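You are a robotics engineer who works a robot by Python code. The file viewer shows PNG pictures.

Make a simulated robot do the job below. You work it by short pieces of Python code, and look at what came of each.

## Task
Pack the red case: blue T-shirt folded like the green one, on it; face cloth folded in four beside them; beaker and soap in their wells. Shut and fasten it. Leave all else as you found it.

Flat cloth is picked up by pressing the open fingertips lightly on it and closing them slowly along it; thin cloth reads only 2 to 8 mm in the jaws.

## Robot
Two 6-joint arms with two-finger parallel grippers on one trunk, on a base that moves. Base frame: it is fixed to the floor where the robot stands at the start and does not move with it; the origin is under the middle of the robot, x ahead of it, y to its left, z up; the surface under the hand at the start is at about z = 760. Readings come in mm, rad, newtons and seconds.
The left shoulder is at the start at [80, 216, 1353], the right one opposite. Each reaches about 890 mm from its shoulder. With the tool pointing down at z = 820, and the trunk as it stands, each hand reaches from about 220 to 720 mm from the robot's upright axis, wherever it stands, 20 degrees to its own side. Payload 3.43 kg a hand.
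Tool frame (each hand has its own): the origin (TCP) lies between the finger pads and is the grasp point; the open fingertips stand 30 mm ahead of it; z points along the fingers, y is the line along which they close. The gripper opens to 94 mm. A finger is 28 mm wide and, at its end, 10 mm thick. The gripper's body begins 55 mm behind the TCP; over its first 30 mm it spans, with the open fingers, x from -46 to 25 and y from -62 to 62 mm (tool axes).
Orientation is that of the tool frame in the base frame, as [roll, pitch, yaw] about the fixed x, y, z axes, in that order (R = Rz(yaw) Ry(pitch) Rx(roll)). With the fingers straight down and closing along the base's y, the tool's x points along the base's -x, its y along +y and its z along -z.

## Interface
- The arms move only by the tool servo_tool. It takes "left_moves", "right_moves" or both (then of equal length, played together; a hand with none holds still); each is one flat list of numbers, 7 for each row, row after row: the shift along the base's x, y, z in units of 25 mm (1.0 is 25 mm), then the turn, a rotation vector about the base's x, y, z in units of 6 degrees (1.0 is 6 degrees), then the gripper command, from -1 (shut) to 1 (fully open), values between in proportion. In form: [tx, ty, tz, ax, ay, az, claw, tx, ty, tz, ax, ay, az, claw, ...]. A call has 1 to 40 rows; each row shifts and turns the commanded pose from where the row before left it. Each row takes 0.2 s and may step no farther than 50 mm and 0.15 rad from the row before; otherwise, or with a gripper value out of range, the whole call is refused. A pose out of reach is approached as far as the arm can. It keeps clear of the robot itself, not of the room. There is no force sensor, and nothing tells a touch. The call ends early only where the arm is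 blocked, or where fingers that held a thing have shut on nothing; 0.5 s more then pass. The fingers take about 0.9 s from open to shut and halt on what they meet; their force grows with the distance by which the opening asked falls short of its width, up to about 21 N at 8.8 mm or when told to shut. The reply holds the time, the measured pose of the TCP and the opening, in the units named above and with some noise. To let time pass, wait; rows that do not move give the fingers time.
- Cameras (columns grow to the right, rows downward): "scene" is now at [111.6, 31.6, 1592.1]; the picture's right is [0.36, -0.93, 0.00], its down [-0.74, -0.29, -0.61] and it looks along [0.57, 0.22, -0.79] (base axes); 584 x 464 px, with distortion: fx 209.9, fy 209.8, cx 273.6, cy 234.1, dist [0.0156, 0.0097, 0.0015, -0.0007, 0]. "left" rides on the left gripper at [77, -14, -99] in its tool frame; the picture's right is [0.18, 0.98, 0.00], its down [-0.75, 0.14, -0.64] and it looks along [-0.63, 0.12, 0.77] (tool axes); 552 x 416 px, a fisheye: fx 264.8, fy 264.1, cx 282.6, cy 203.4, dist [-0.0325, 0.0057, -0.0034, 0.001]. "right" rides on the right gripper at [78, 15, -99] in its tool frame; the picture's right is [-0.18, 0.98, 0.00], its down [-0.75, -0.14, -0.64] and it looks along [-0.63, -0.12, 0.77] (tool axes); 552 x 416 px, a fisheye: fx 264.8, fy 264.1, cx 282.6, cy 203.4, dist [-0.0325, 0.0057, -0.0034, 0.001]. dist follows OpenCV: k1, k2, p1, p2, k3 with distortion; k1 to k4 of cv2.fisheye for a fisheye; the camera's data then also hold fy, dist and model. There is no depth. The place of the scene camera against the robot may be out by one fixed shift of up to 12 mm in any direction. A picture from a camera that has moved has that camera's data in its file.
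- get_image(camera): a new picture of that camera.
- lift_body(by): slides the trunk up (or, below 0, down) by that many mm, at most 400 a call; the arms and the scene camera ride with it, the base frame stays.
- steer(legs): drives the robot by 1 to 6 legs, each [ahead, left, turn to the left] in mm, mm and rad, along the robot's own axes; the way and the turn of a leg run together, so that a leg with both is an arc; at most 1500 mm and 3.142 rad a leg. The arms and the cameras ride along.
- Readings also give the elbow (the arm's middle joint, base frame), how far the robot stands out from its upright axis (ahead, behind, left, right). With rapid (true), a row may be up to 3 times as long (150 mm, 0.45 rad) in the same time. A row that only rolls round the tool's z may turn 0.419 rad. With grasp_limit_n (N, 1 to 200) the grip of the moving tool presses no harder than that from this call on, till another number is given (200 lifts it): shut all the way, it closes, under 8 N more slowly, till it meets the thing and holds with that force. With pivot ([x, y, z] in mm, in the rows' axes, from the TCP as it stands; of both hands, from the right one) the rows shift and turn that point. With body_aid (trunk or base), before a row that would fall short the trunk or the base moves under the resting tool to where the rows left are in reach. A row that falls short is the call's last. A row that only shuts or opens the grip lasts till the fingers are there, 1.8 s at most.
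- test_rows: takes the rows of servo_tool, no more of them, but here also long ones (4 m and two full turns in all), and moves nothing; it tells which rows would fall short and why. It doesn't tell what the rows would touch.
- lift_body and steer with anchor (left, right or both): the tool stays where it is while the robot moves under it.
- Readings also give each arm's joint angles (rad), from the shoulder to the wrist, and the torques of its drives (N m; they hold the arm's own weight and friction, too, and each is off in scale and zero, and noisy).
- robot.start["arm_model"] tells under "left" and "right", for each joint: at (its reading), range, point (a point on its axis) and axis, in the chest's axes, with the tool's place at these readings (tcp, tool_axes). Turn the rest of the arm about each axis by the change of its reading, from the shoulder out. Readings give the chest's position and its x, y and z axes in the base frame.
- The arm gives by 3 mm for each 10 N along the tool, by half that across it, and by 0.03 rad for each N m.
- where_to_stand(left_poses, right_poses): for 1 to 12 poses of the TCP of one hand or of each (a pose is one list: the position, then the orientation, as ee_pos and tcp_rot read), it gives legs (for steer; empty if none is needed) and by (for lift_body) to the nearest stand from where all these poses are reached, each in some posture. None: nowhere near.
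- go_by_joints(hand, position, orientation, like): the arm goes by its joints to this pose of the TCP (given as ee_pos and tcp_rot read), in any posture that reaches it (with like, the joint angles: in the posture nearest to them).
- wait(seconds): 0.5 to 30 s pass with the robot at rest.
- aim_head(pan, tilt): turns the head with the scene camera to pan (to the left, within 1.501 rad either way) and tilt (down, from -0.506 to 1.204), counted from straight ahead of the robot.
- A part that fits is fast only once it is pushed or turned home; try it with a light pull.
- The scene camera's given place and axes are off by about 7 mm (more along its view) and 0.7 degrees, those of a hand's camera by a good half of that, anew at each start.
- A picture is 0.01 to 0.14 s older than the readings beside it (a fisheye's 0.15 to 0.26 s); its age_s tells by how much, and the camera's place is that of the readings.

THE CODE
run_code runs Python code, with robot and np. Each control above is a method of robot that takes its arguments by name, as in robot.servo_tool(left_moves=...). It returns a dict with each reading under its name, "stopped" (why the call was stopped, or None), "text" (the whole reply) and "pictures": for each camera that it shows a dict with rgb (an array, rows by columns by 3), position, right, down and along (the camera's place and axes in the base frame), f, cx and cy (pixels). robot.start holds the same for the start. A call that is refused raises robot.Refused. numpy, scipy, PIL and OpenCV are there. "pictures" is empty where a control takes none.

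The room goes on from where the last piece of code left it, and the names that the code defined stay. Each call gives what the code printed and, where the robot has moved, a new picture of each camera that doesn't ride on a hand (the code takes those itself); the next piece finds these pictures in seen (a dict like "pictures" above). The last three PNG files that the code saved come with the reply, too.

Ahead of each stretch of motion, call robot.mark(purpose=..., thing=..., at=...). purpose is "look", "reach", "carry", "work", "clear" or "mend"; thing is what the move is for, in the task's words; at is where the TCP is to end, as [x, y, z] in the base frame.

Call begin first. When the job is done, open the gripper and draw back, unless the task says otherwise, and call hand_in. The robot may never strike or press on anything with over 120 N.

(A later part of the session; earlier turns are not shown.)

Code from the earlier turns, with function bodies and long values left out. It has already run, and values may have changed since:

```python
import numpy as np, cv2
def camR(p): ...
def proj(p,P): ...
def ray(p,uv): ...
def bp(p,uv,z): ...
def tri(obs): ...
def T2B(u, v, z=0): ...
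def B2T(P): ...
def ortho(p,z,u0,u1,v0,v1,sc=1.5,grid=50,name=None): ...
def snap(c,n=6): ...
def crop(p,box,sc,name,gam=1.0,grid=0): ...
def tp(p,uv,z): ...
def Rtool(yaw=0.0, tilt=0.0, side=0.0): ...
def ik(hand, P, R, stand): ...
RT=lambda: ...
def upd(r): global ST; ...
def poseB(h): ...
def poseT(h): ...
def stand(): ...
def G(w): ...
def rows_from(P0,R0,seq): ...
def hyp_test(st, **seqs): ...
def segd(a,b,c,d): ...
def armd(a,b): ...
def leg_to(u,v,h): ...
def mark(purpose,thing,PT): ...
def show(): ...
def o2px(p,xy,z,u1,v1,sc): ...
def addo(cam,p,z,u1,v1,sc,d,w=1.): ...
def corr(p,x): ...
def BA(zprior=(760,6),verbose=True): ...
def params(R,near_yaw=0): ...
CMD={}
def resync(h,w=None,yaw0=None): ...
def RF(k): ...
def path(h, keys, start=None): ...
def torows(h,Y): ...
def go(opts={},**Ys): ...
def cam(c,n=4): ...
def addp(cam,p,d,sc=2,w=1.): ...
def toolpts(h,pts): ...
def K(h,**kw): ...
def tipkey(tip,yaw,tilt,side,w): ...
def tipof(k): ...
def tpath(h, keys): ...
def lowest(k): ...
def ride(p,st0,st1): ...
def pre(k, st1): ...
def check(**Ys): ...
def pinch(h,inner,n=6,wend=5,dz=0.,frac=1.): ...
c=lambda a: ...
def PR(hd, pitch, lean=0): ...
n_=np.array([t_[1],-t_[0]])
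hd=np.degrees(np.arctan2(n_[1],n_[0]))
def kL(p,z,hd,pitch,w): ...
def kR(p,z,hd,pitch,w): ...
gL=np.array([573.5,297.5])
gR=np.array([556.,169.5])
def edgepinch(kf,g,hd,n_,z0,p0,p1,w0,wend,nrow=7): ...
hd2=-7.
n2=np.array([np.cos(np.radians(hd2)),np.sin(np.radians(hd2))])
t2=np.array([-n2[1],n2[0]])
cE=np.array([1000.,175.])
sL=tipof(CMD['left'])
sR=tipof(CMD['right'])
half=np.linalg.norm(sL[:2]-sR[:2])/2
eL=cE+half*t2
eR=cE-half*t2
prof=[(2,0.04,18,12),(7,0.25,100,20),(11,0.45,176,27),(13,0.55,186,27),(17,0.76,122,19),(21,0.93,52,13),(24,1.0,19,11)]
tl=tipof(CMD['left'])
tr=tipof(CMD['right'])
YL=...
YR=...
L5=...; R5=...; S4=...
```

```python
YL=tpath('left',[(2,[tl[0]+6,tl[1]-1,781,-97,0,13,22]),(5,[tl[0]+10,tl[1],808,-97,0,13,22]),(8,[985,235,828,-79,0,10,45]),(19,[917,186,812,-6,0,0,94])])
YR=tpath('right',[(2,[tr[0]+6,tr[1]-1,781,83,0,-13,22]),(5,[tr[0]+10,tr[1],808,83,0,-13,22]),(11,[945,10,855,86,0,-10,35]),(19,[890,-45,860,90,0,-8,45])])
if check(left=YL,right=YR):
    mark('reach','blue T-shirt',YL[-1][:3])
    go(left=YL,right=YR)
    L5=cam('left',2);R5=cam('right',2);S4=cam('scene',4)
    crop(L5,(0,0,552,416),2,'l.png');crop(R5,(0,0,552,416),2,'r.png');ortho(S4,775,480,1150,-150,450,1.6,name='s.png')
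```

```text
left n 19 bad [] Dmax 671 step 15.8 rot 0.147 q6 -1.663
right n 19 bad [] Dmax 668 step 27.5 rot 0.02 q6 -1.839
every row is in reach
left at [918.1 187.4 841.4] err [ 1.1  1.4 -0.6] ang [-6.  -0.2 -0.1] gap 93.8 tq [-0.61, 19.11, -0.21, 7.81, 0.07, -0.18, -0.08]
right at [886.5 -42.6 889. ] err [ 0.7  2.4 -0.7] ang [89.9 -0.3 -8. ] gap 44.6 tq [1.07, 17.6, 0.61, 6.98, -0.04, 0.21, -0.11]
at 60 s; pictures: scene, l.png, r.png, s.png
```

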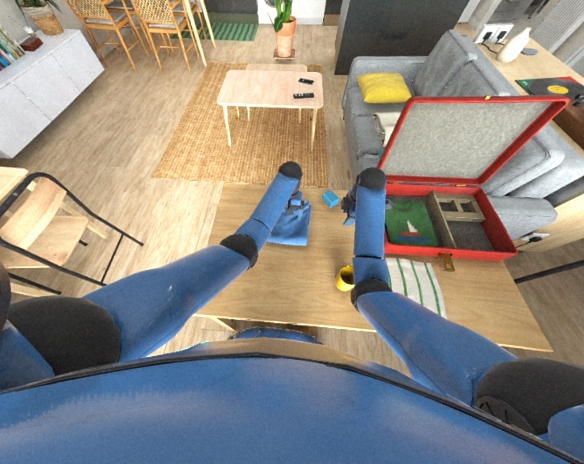

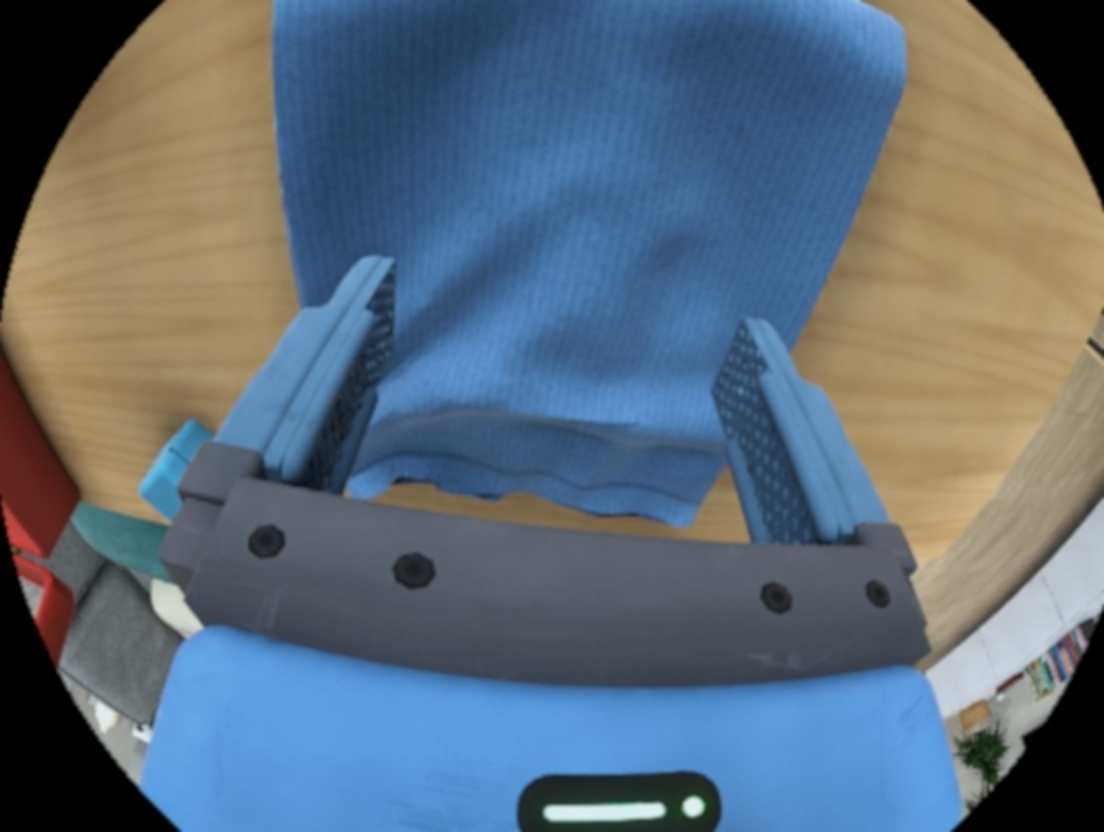

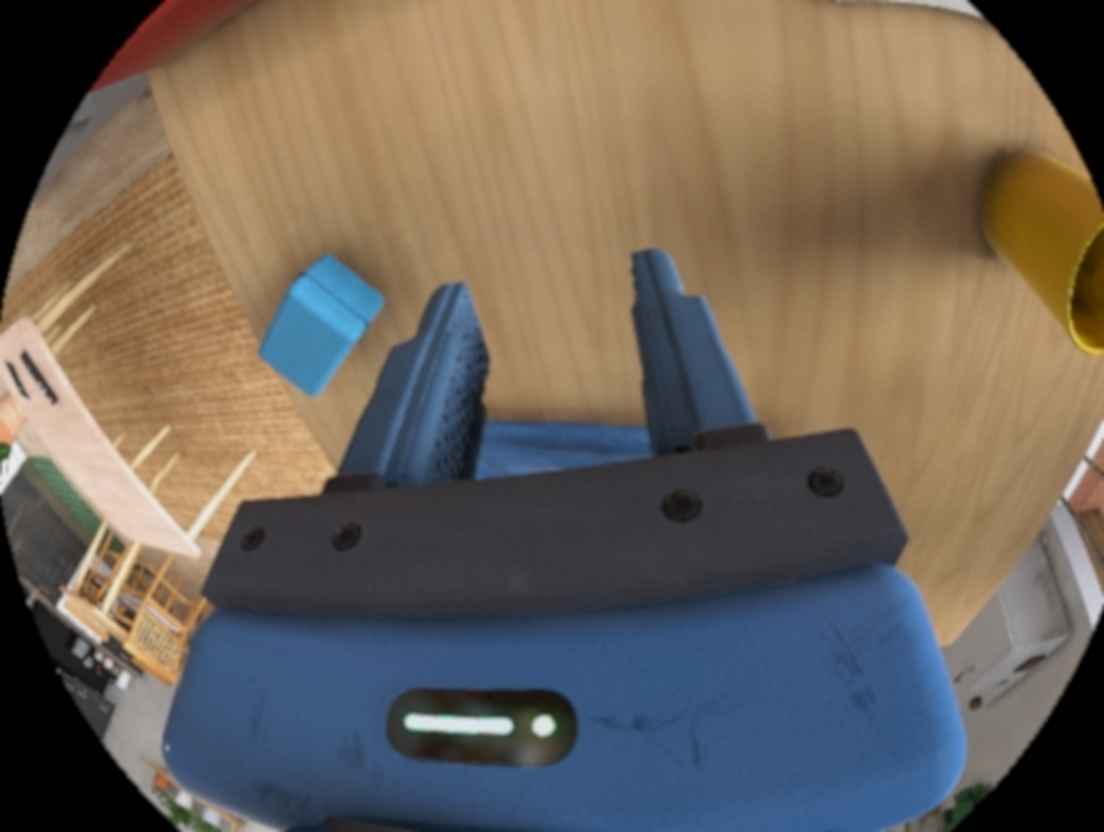

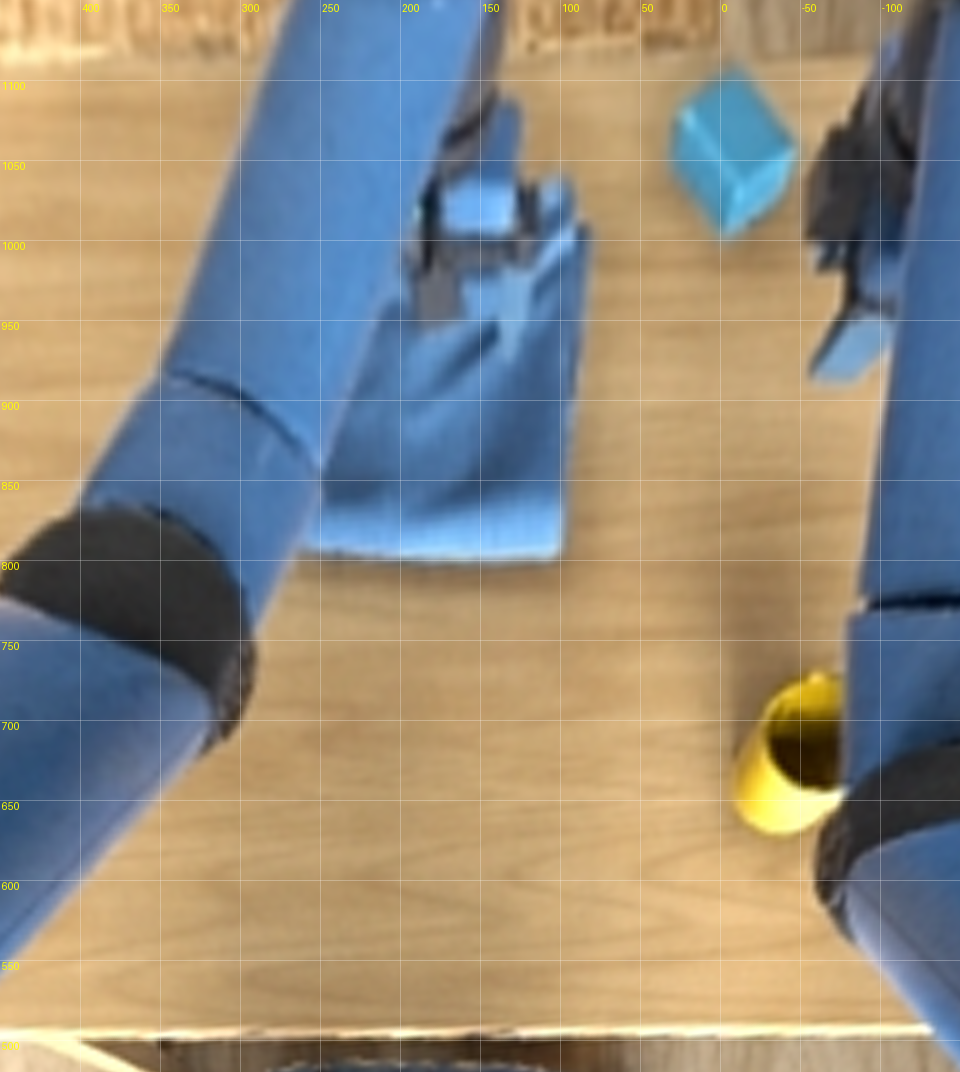

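```python
YL=tpath('left',[(3,[908,187,780,-6,0,0,94]),(5,[908,187,771,-6,0,0,94])])
go(left=YL)
L5=cam('left',2);crop(L5,(0,0,552,416),2,'l.png')
```

```text
left at [909.2 188.4 801.8] err [1.2 1.4 0.8] ang [-6.  -0.1 -0.1] gap 93.8 tq [-0.83, 17.26, -0.13, 7.0, 0.12, -0.16, -0.02]
at 62 s; pictures: scene, l.png
```

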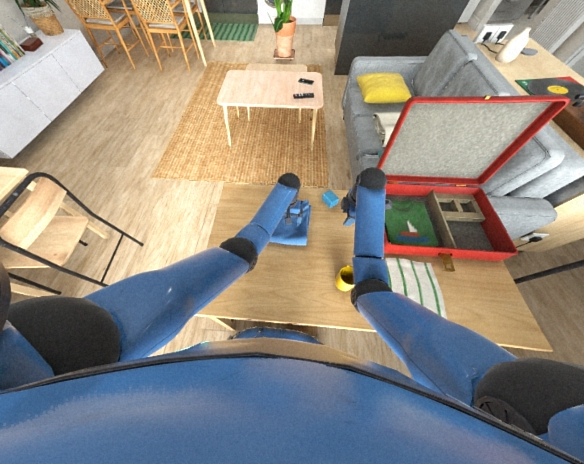

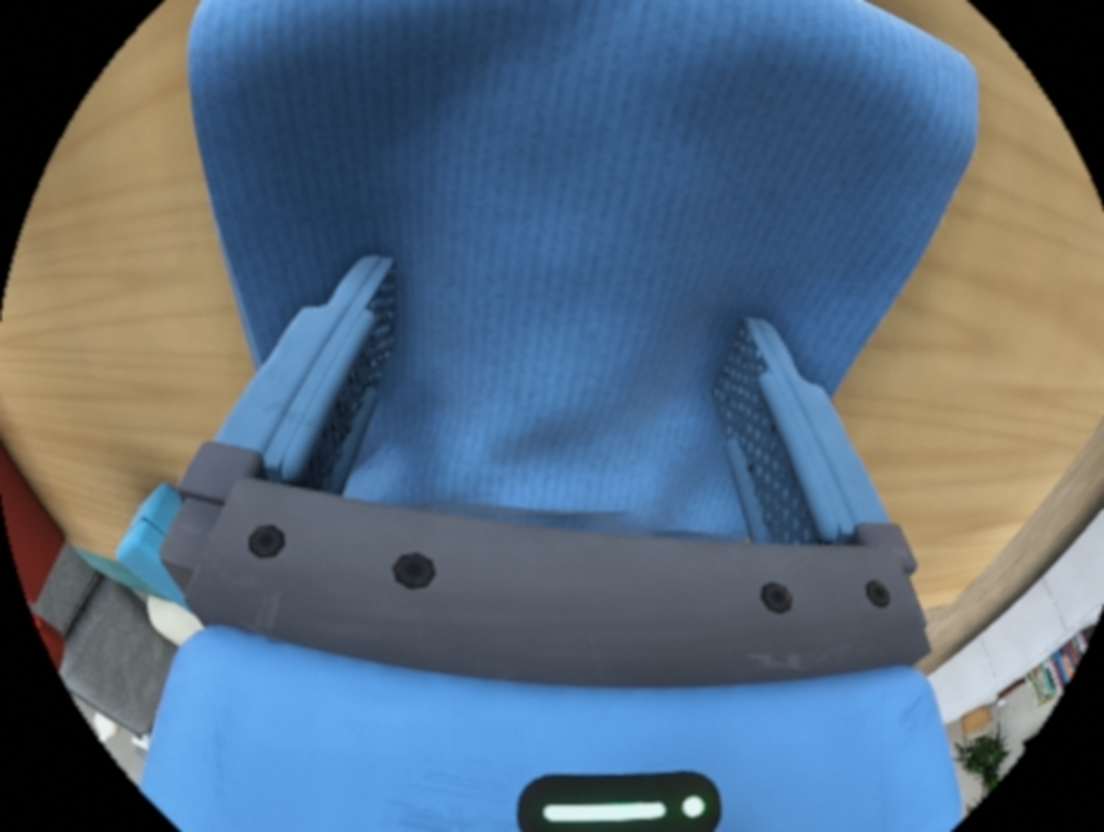

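```python
mark('work','blue T-shirt',[800,180,801])
YL=tpath('left',[(6,[890,186,771,-36,0,0,94])])
if check(left=YL):
    go(left=YL)
    L6=cam('left',2);crop(L6,(0,0,552,416),2,'l.png');S4=cam('scene',4);ortho(S4,775,480,1150,-150,450,1.6,name='s.png')
```

```text
left n 6 bad [] Dmax 643 step 4.0 rot 0.116 q6 -1.597
every row is in reach
left at [890.9 187.6 802.2] err [0.9 1.6 1.2] ang [-35.8   0.1  -0.1] gap 93.8 tq [-1.21, 15.9, -0.12, 6.51, 0.08, -0.35, -0.14]
at 64 s; pictures: scene, l.png, s.png
```

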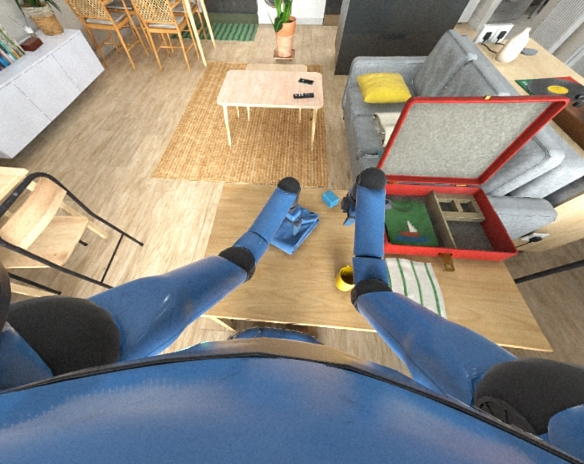

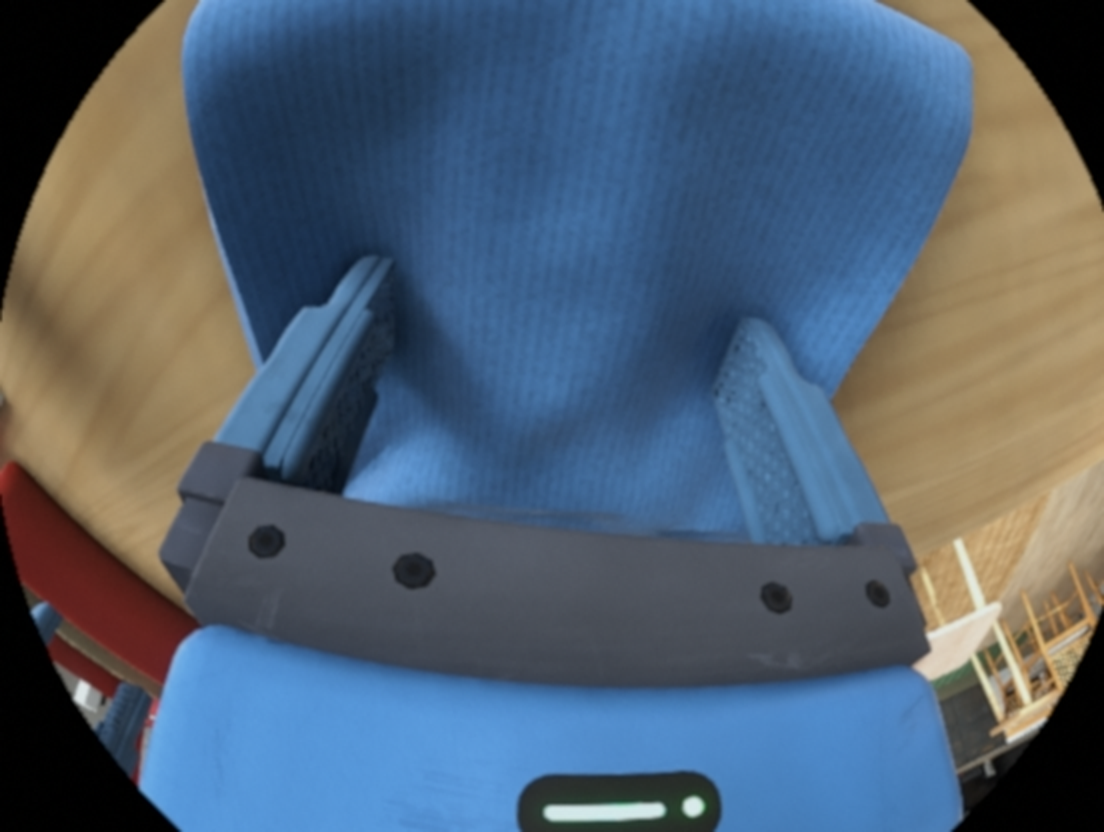

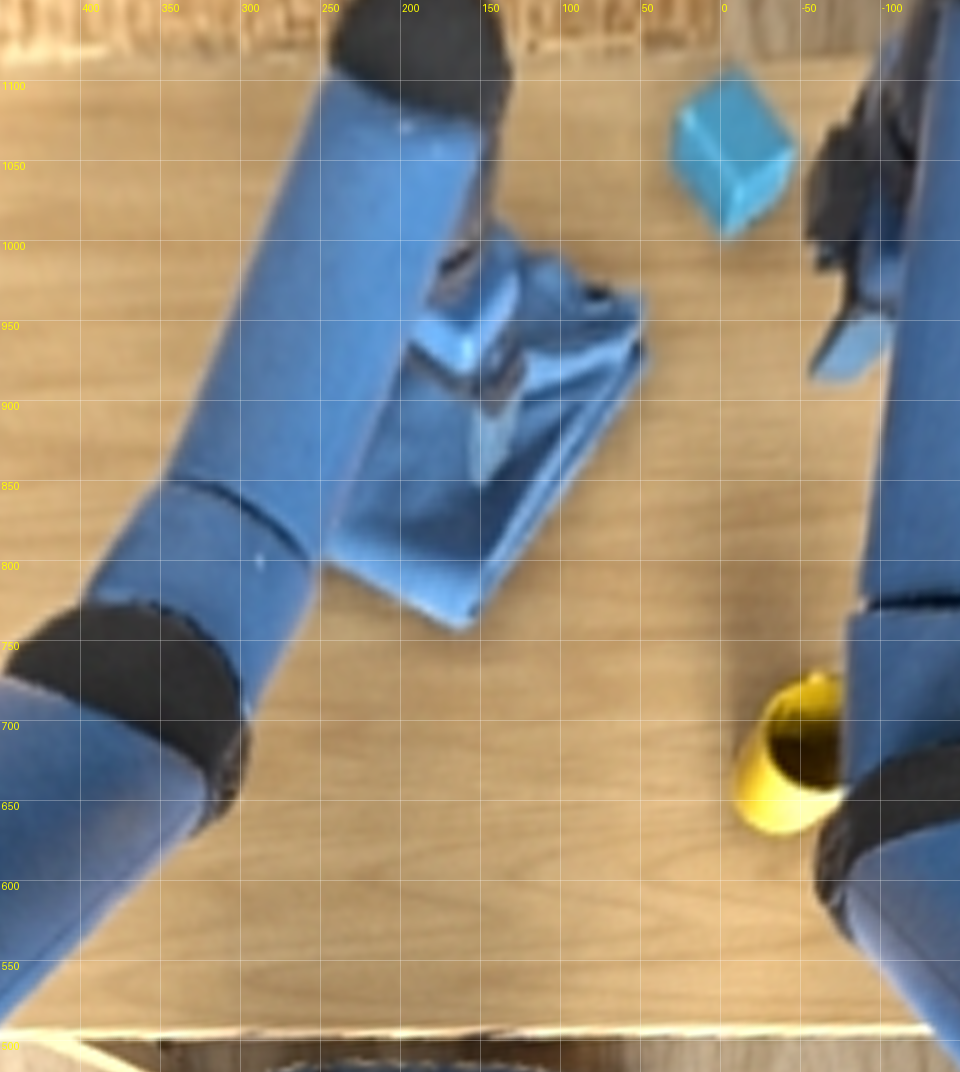

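```python
YL=tpath('left',[(11,[840,186,771.3,-106,0,0,94])])
if check(left=YL):
    go(left=YL)
    L6=cam('left',2);crop(L6,(0,0,552,416),2,'l.png');S4=cam('scene',4);ortho(S4,775,480,1150,-150,450,1.6,name='s.png')
```

```text
left n 11 bad [] Dmax 628 step 6.2 rot 0.151 q6 -1.699
every row is in reach
ROW TOO LONG left
at 64 s; pictures: scene
```

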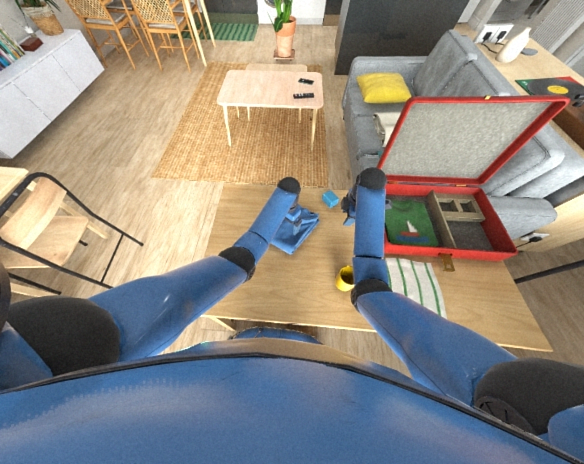

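```python
YL=tpath('left',[(12,[840,186,771.3,-106,0,0,94])])
if check(left=YL):
    go(left=YL)
    L6=cam('left',2);crop(L6,(0,0,552,416),2,'l.png');S4=cam('scene',4);ortho(S4,775,480,1150,-150,450,1.6,name='s.png')
```

```text
left n 12 bad [] Dmax 628 step 5.7 rot 0.138 q6 -1.699
every row is in reach
left at [841.4 187.5 802. ] err [1.4 1.5 0.7] ang [-1.057e+02  1.000e-01 -1.000e-01] gap 93.6 tq [-1.26, 13.5, -0.24, 6.82, 0.01, -0.23, -0.1]
at 66 s; pictures: scene, l.png, s.png
```

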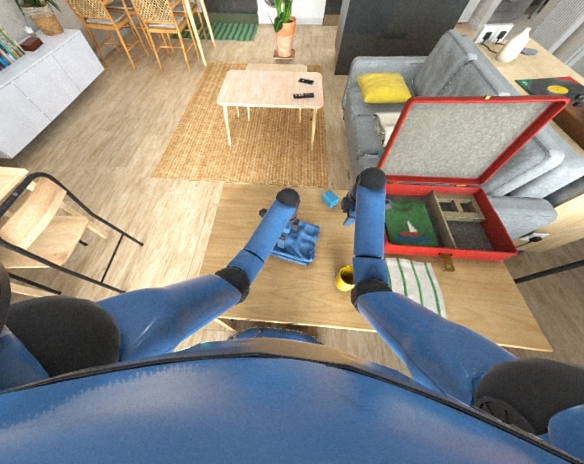

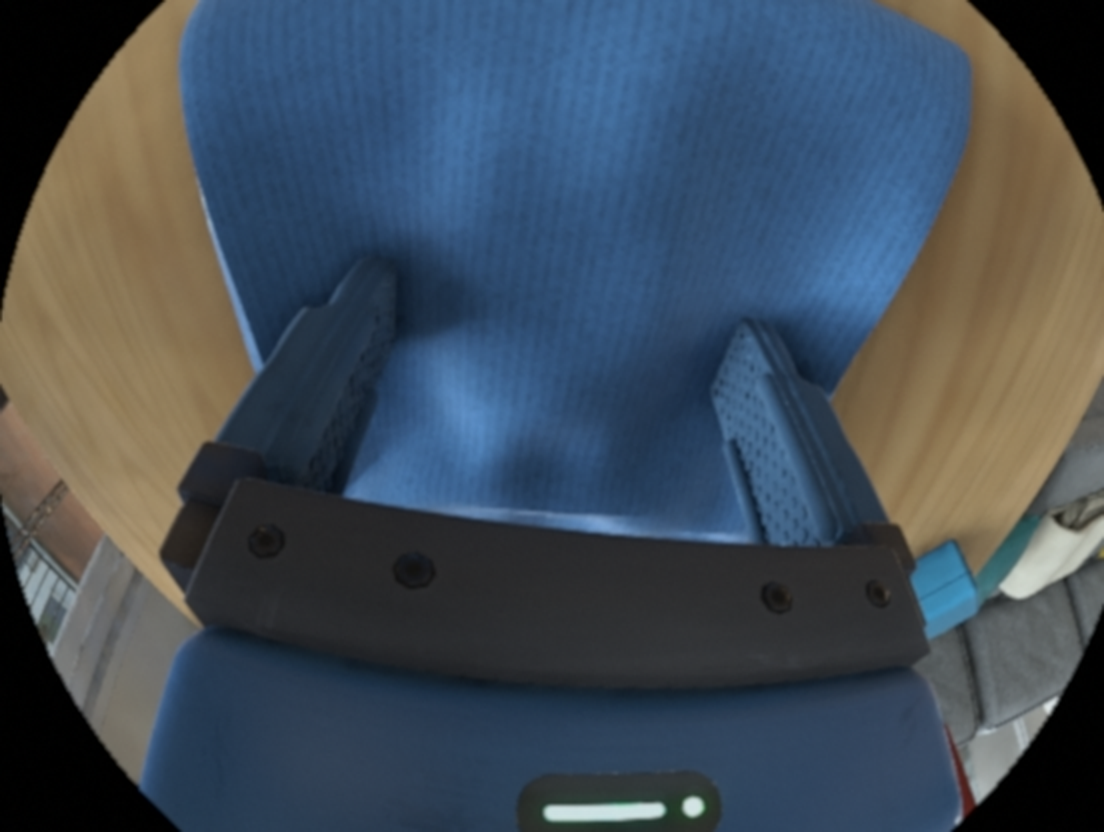

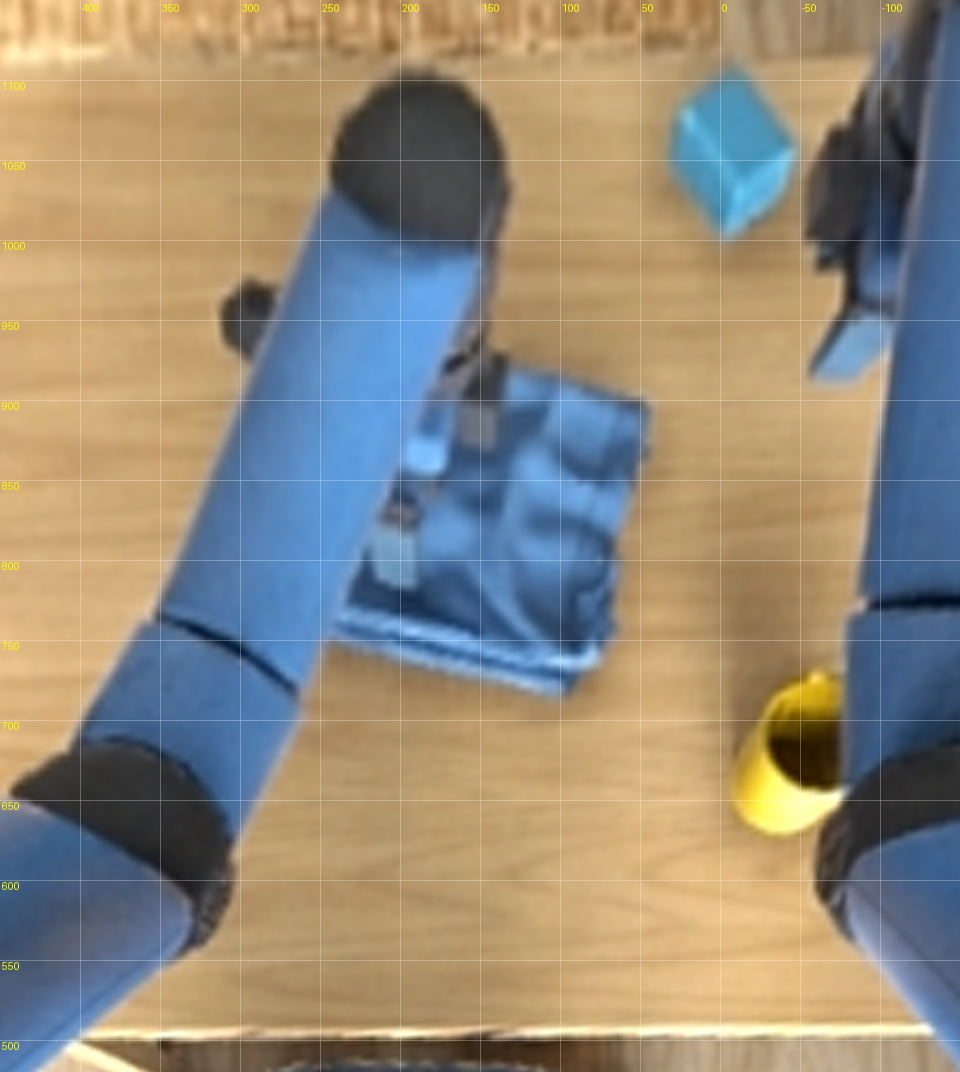

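```python
YL=tpath('left',[(13,[795,186,771.3,-182,0,0,94])])
if check(left=YL):
    go(left=YL)
    L6=cam('left',2);crop(L6,(0,0,552,416),2,'l.png');S4=cam('scene',4);ortho(S4,775,480,1150,-150,450,1.6,name='s.png')
    ortho(L6,778,620,980,40,340,3,name='r.png')
```

```text
left n 13 bad [] Dmax 589 step 4.7 rot 0.139 q6 -1.761
every row is in reach
left at [795.8 187.7 801.8] err [0.8 1.7 0.5] ang [-1.816e+02 -1.000e-01 -1.000e-01] gap 93.6 tq [-0.35, 11.96, 0.04, 7.1, 0.0, -0.14, -0.08]
at 69 s; pictures: scene, l.png, s.png, r.png
```

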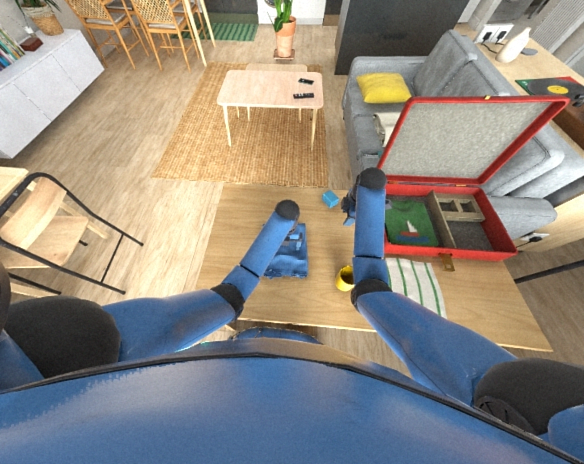

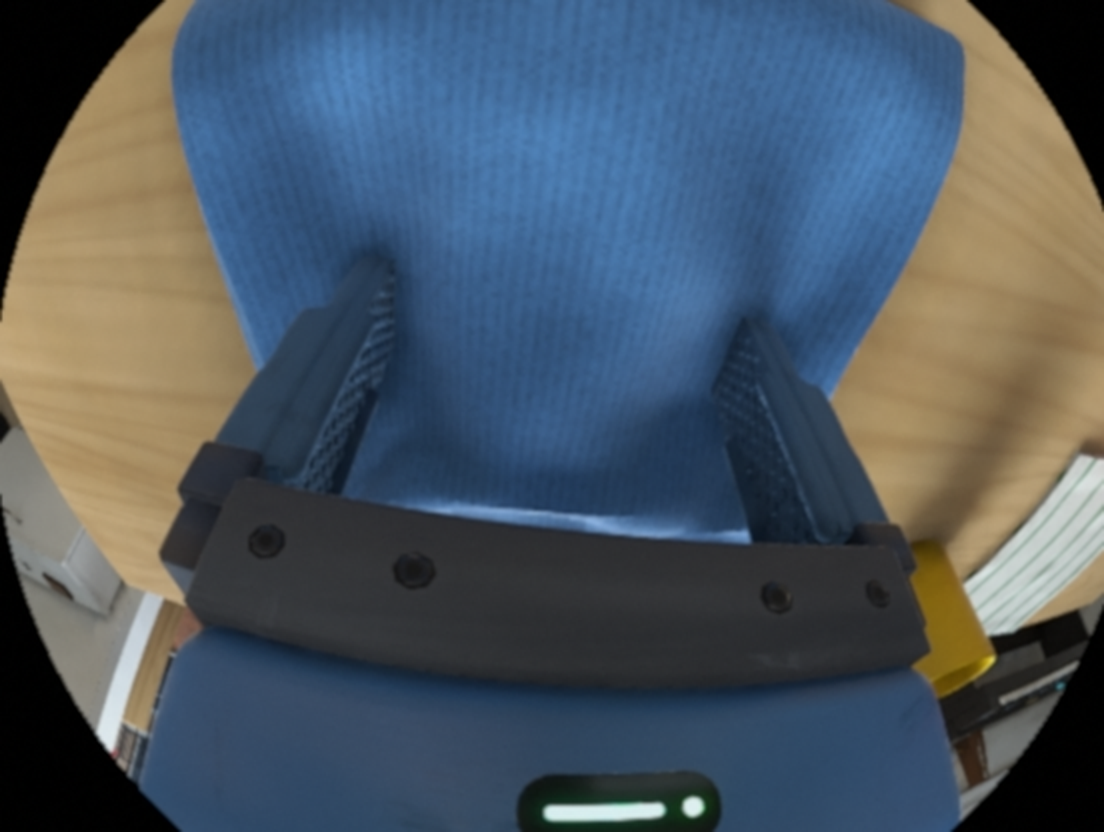

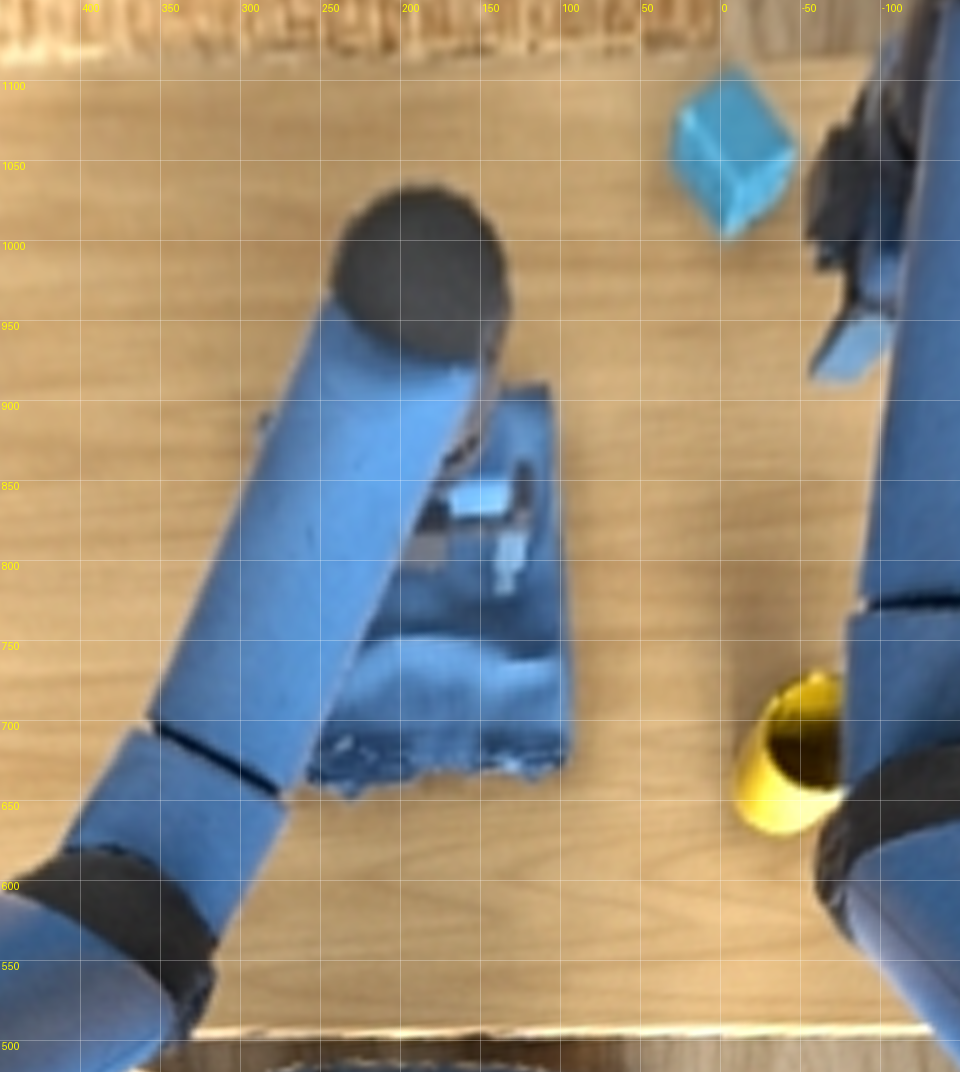

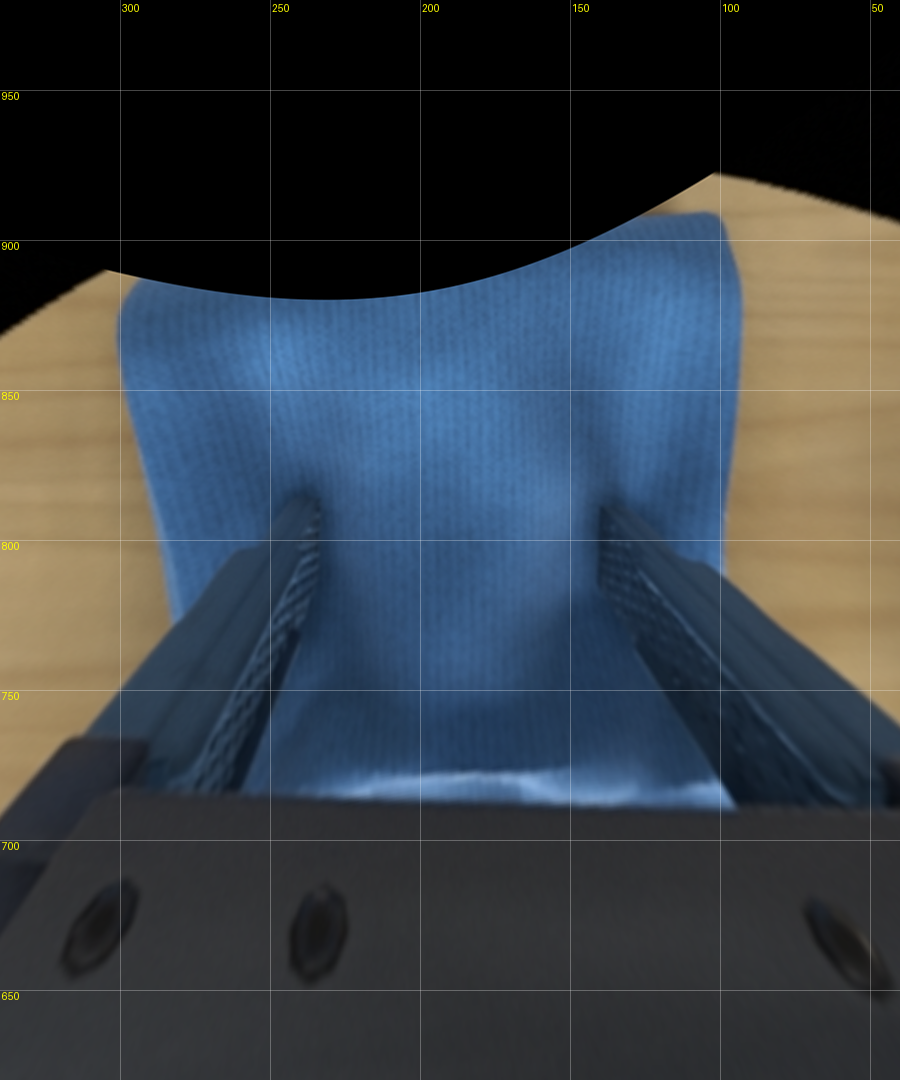

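```python
hd=5.; n_=np.array([np.cos(np.radians(hd)),np.sin(np.radians(hd))]); t_=np.array([-n_[1],n_[0]])
cF=np.array([897.,197.]); gL=cF+65*t_-9*n_; gR=cF-65*t_-9*n_
YL=tpath('left',[(3,[797,187,812,-179,0,0,94]),(10,[845,250,825,-131,0,0,70]),(18,[*gL,812,hd-90,0,-5,50])])
k=tipof(CMD['right'])
YR=tpath('right',[(7,[*k,90,0,-8,45]),(18,[*gR,812,hd+90,0,5,50])])
if check(left=YL,right=YR):
    mark('reach','blue T-shirt',[888,197,800])
    go(left=YL,right=YR)
    S4=cam('scene',4);L5=cam('left',3);R5=cam('right',3)
    ortho(S4,775,600,1000,20,380,3,name='s.png');ortho(L5,775,640,980,60,360,3,name='l.png');ortho(R5,775,640,980,60,360,3,name='r.png')
```

```text
left n 18 bad [] Dmax 600 step 17.5 rot 0.15 q6 -1.902
right n 18 bad [] Dmax 629 step 23.6 rot 0.031 q6 -1.842
every row is in reach
ROW TOO LONG left
at 69 s; pictures: scene
```

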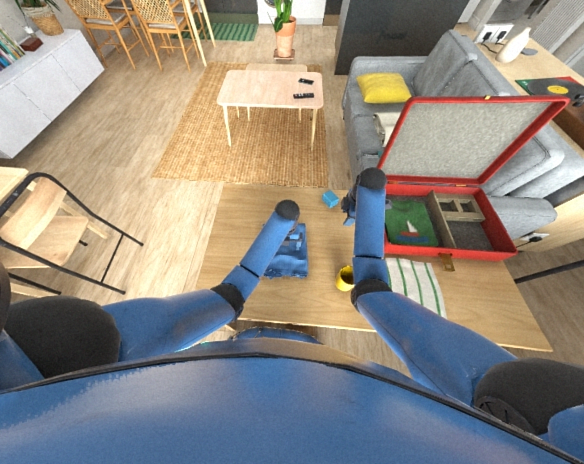

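```python
def fit(**Ys):
    n=len(next(iter(Ys.values()))); cost=np.ones(n)
    for h,Y in Ys.items():
        r=np.array(torows(h,Y)).reshape(-1,7)
        cost=np.maximum(cost,np.maximum(25*np.linalg.norm(r[:,:3],axis=1)/47,np.radians(6)*np.linalg.norm(r[:,3:6],axis=1)/0.143))
    if cost.max()<=1.04: return Ys
    t=np.r_[0,np.cumsum(cost)]; m=int(np.ceil(t[-1])); tt=np.linspace(0,t[-1],m+1)[1:]
    return {h:np.stack([np.interp(tt,t,np.r_[CMD[h][j],Y[:,j]]) for j in range(7)],1) for h,Y in Ys.items()}
def run(opts={},**Ys):
    Ys=fit(**Ys)
    if check(**Ys): go(opts,**Ys); return True
    print('NOT RUN'); return False
mark('reach','blue T-shirt',[888,197,800])
if run(left=YL,right=YR):
    S4=cam('scene',4);L5=cam('left',3);R5=cam('right',3)
    ortho(S4,775,600,1000,20,380,3,name='s.png');ortho(L5,775,640,980,60,360,3,name='l.png');ortho(R5,775,640,980,60,360,3,name='r.png')
```

```text
left n 19 bad [] Dmax 600 step 16.4 rot 0.136 q6 -1.901
right n 19 bad [] Dmax 629 step 22.4 rot 0.03 q6 -1.842
every row is in reach
left at [885.7 262.9 840.8] err [ 0.7  1.7 -1.1] ang [-84.9  -0.   -5.1] gap 49.7 tq [-0.63, 16.91, -0.28, 7.91, 0.07, -0.28, -0.1]
right at [896.5 134.1 841.7] err [ 0.2  2.4 -0.2] ang [95.3 -0.2  4.8] gap 50.6 tq [0.58, 19.64, -0.47, 7.04, -0.05, -0.15, -0.04]
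at 74 s; pictures: scene, s.png, l.png, r.png
```

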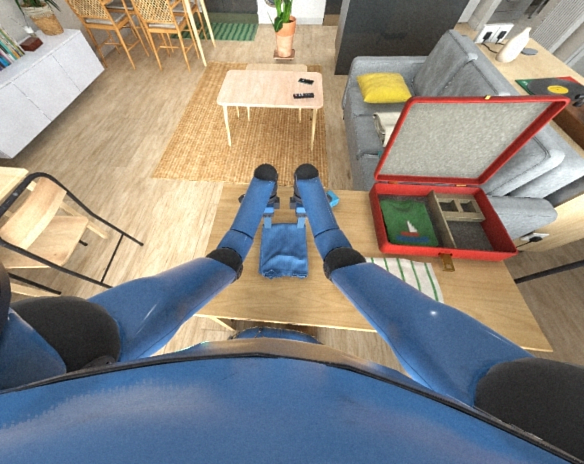

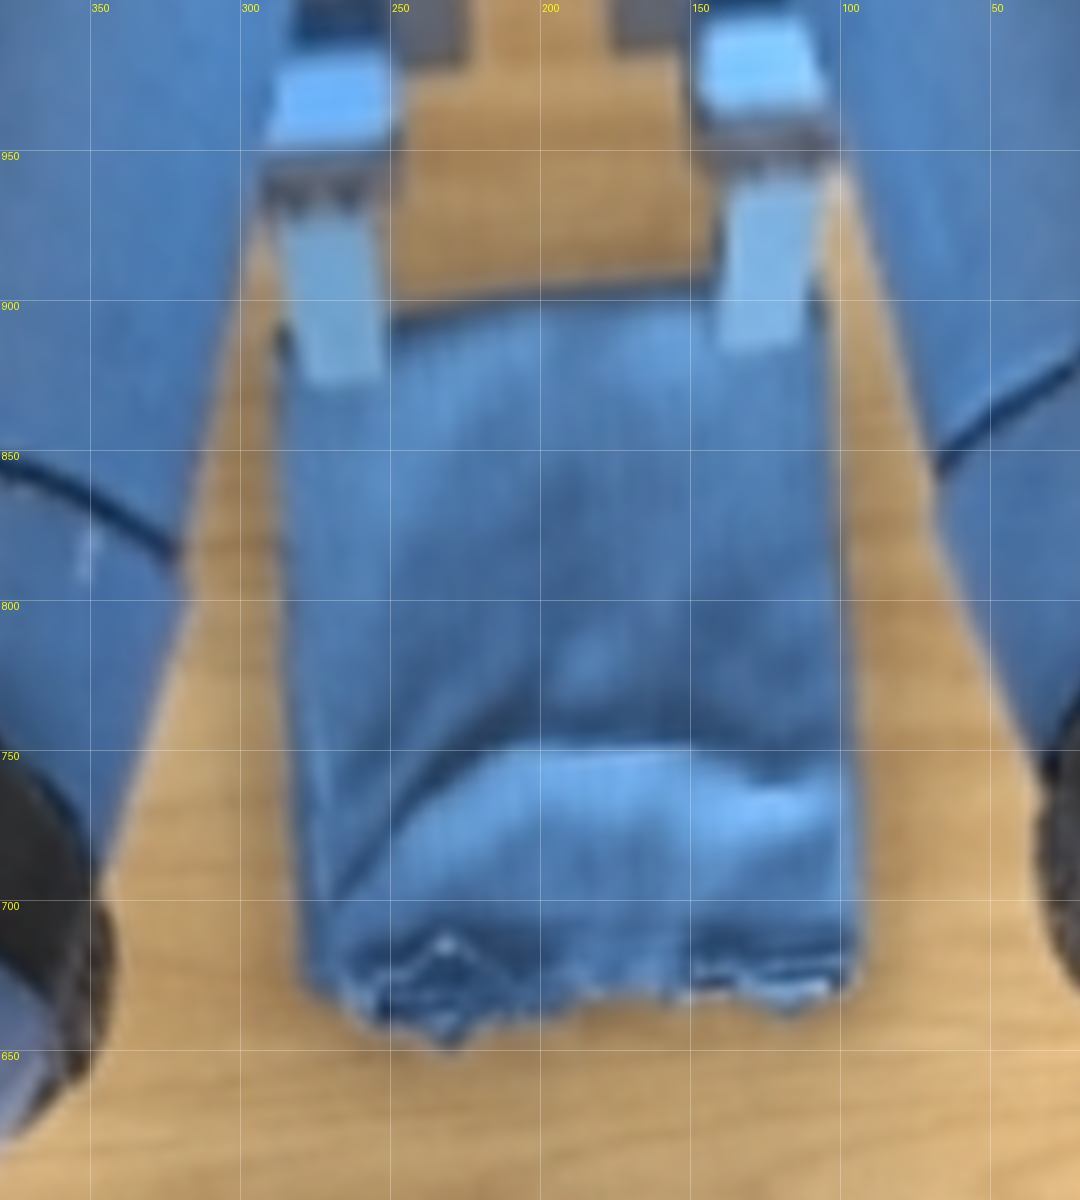

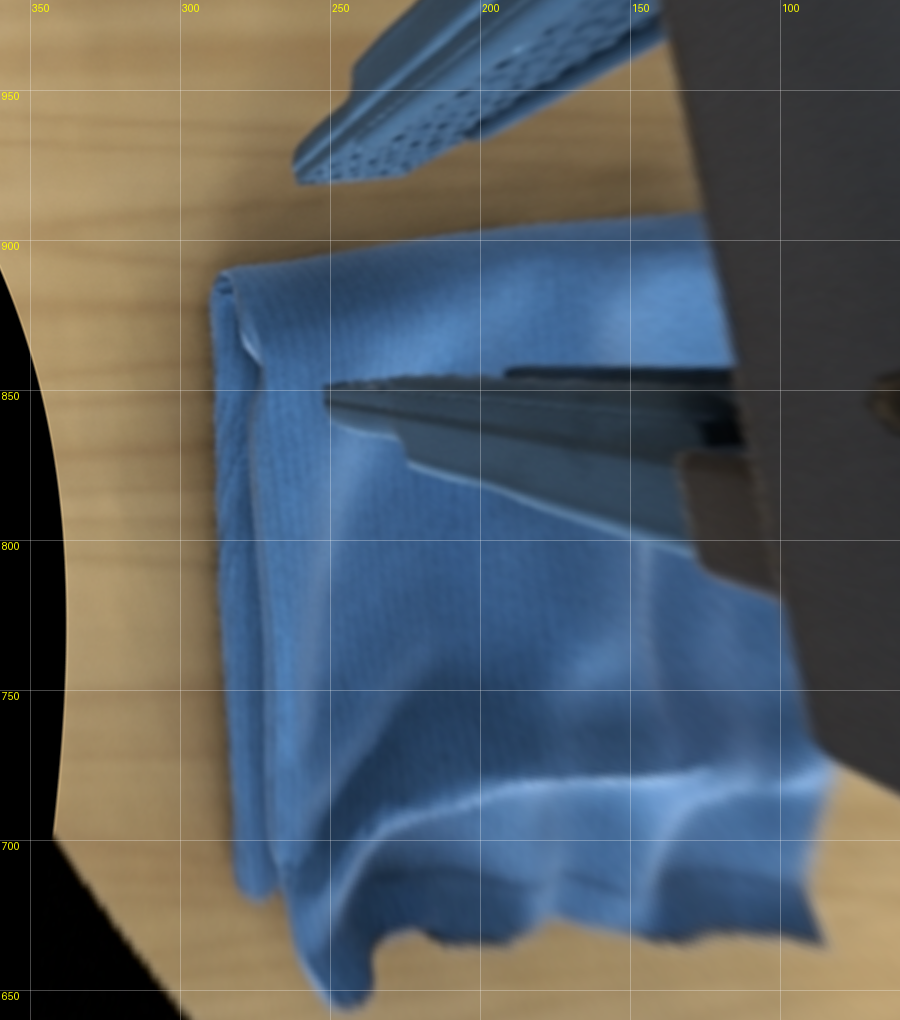

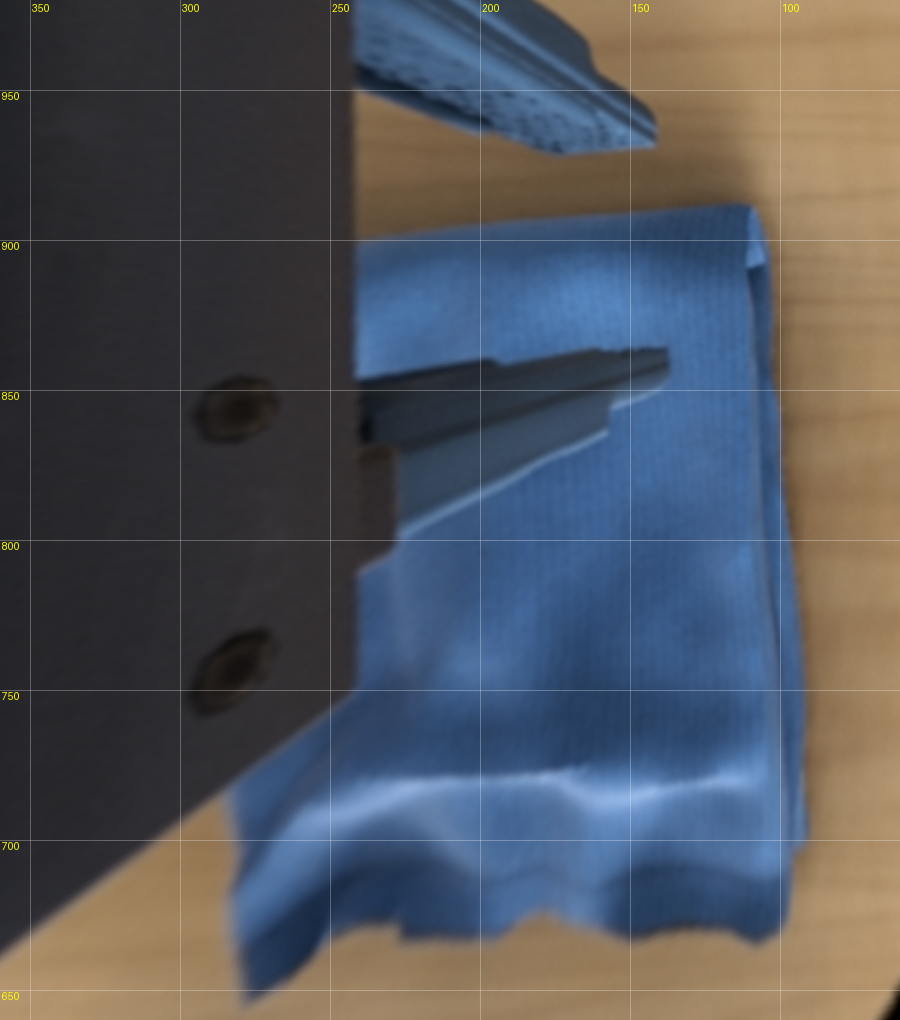

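```python
hd=6.5; n_=np.array([np.cos(np.radians(hd)),np.sin(np.radians(hd))]); t_=np.array([-n_[1],n_[0]])
gL=np.array([885.5,260.]);gR=np.array([901.,132.5])
YL=path('left',[(3,kL(gL,782,hd,-5,50)),(6,kL(gL,766.5,hd,-5,50))]); YR=path('right',[(3,kR(gR,782,hd,-5,50)),(6,kR(gR,766.5,hd,-5,50))])
run(left=YL,right=YR)
L5=cam('left',2);R5=cam('right',2)
crop(L5,(150,50,420,260),4,'l.png');crop(R5,(150,50,420,260),4,'r.png')
```

```text
left n 6 bad [] Dmax 624 step 12.1 rot 0.012 q6 -1.81
right n 6 bad [] Dmax 656 step 12.4 rot 0.012 q6 -1.725
every row is in reach
left at [888.4 262.  797.3] err [0.4 1.7 0.9] ang [-83.6  -0.   -5.3] gap 49.9 tq [-0.57, 16.35, -0.1, 6.36, 0.08, -0.04, -0.03]
right at [904.2 135.1 797.2] err [0.6 2.3 0.8] ang [96.6 -0.2  5. ] gap 50.6 tq [0.33, 18.91, 0.26, 5.97, -0.04, -0.13, -0.17]
at 75 s; pictures: scene, l.png, r.png
```

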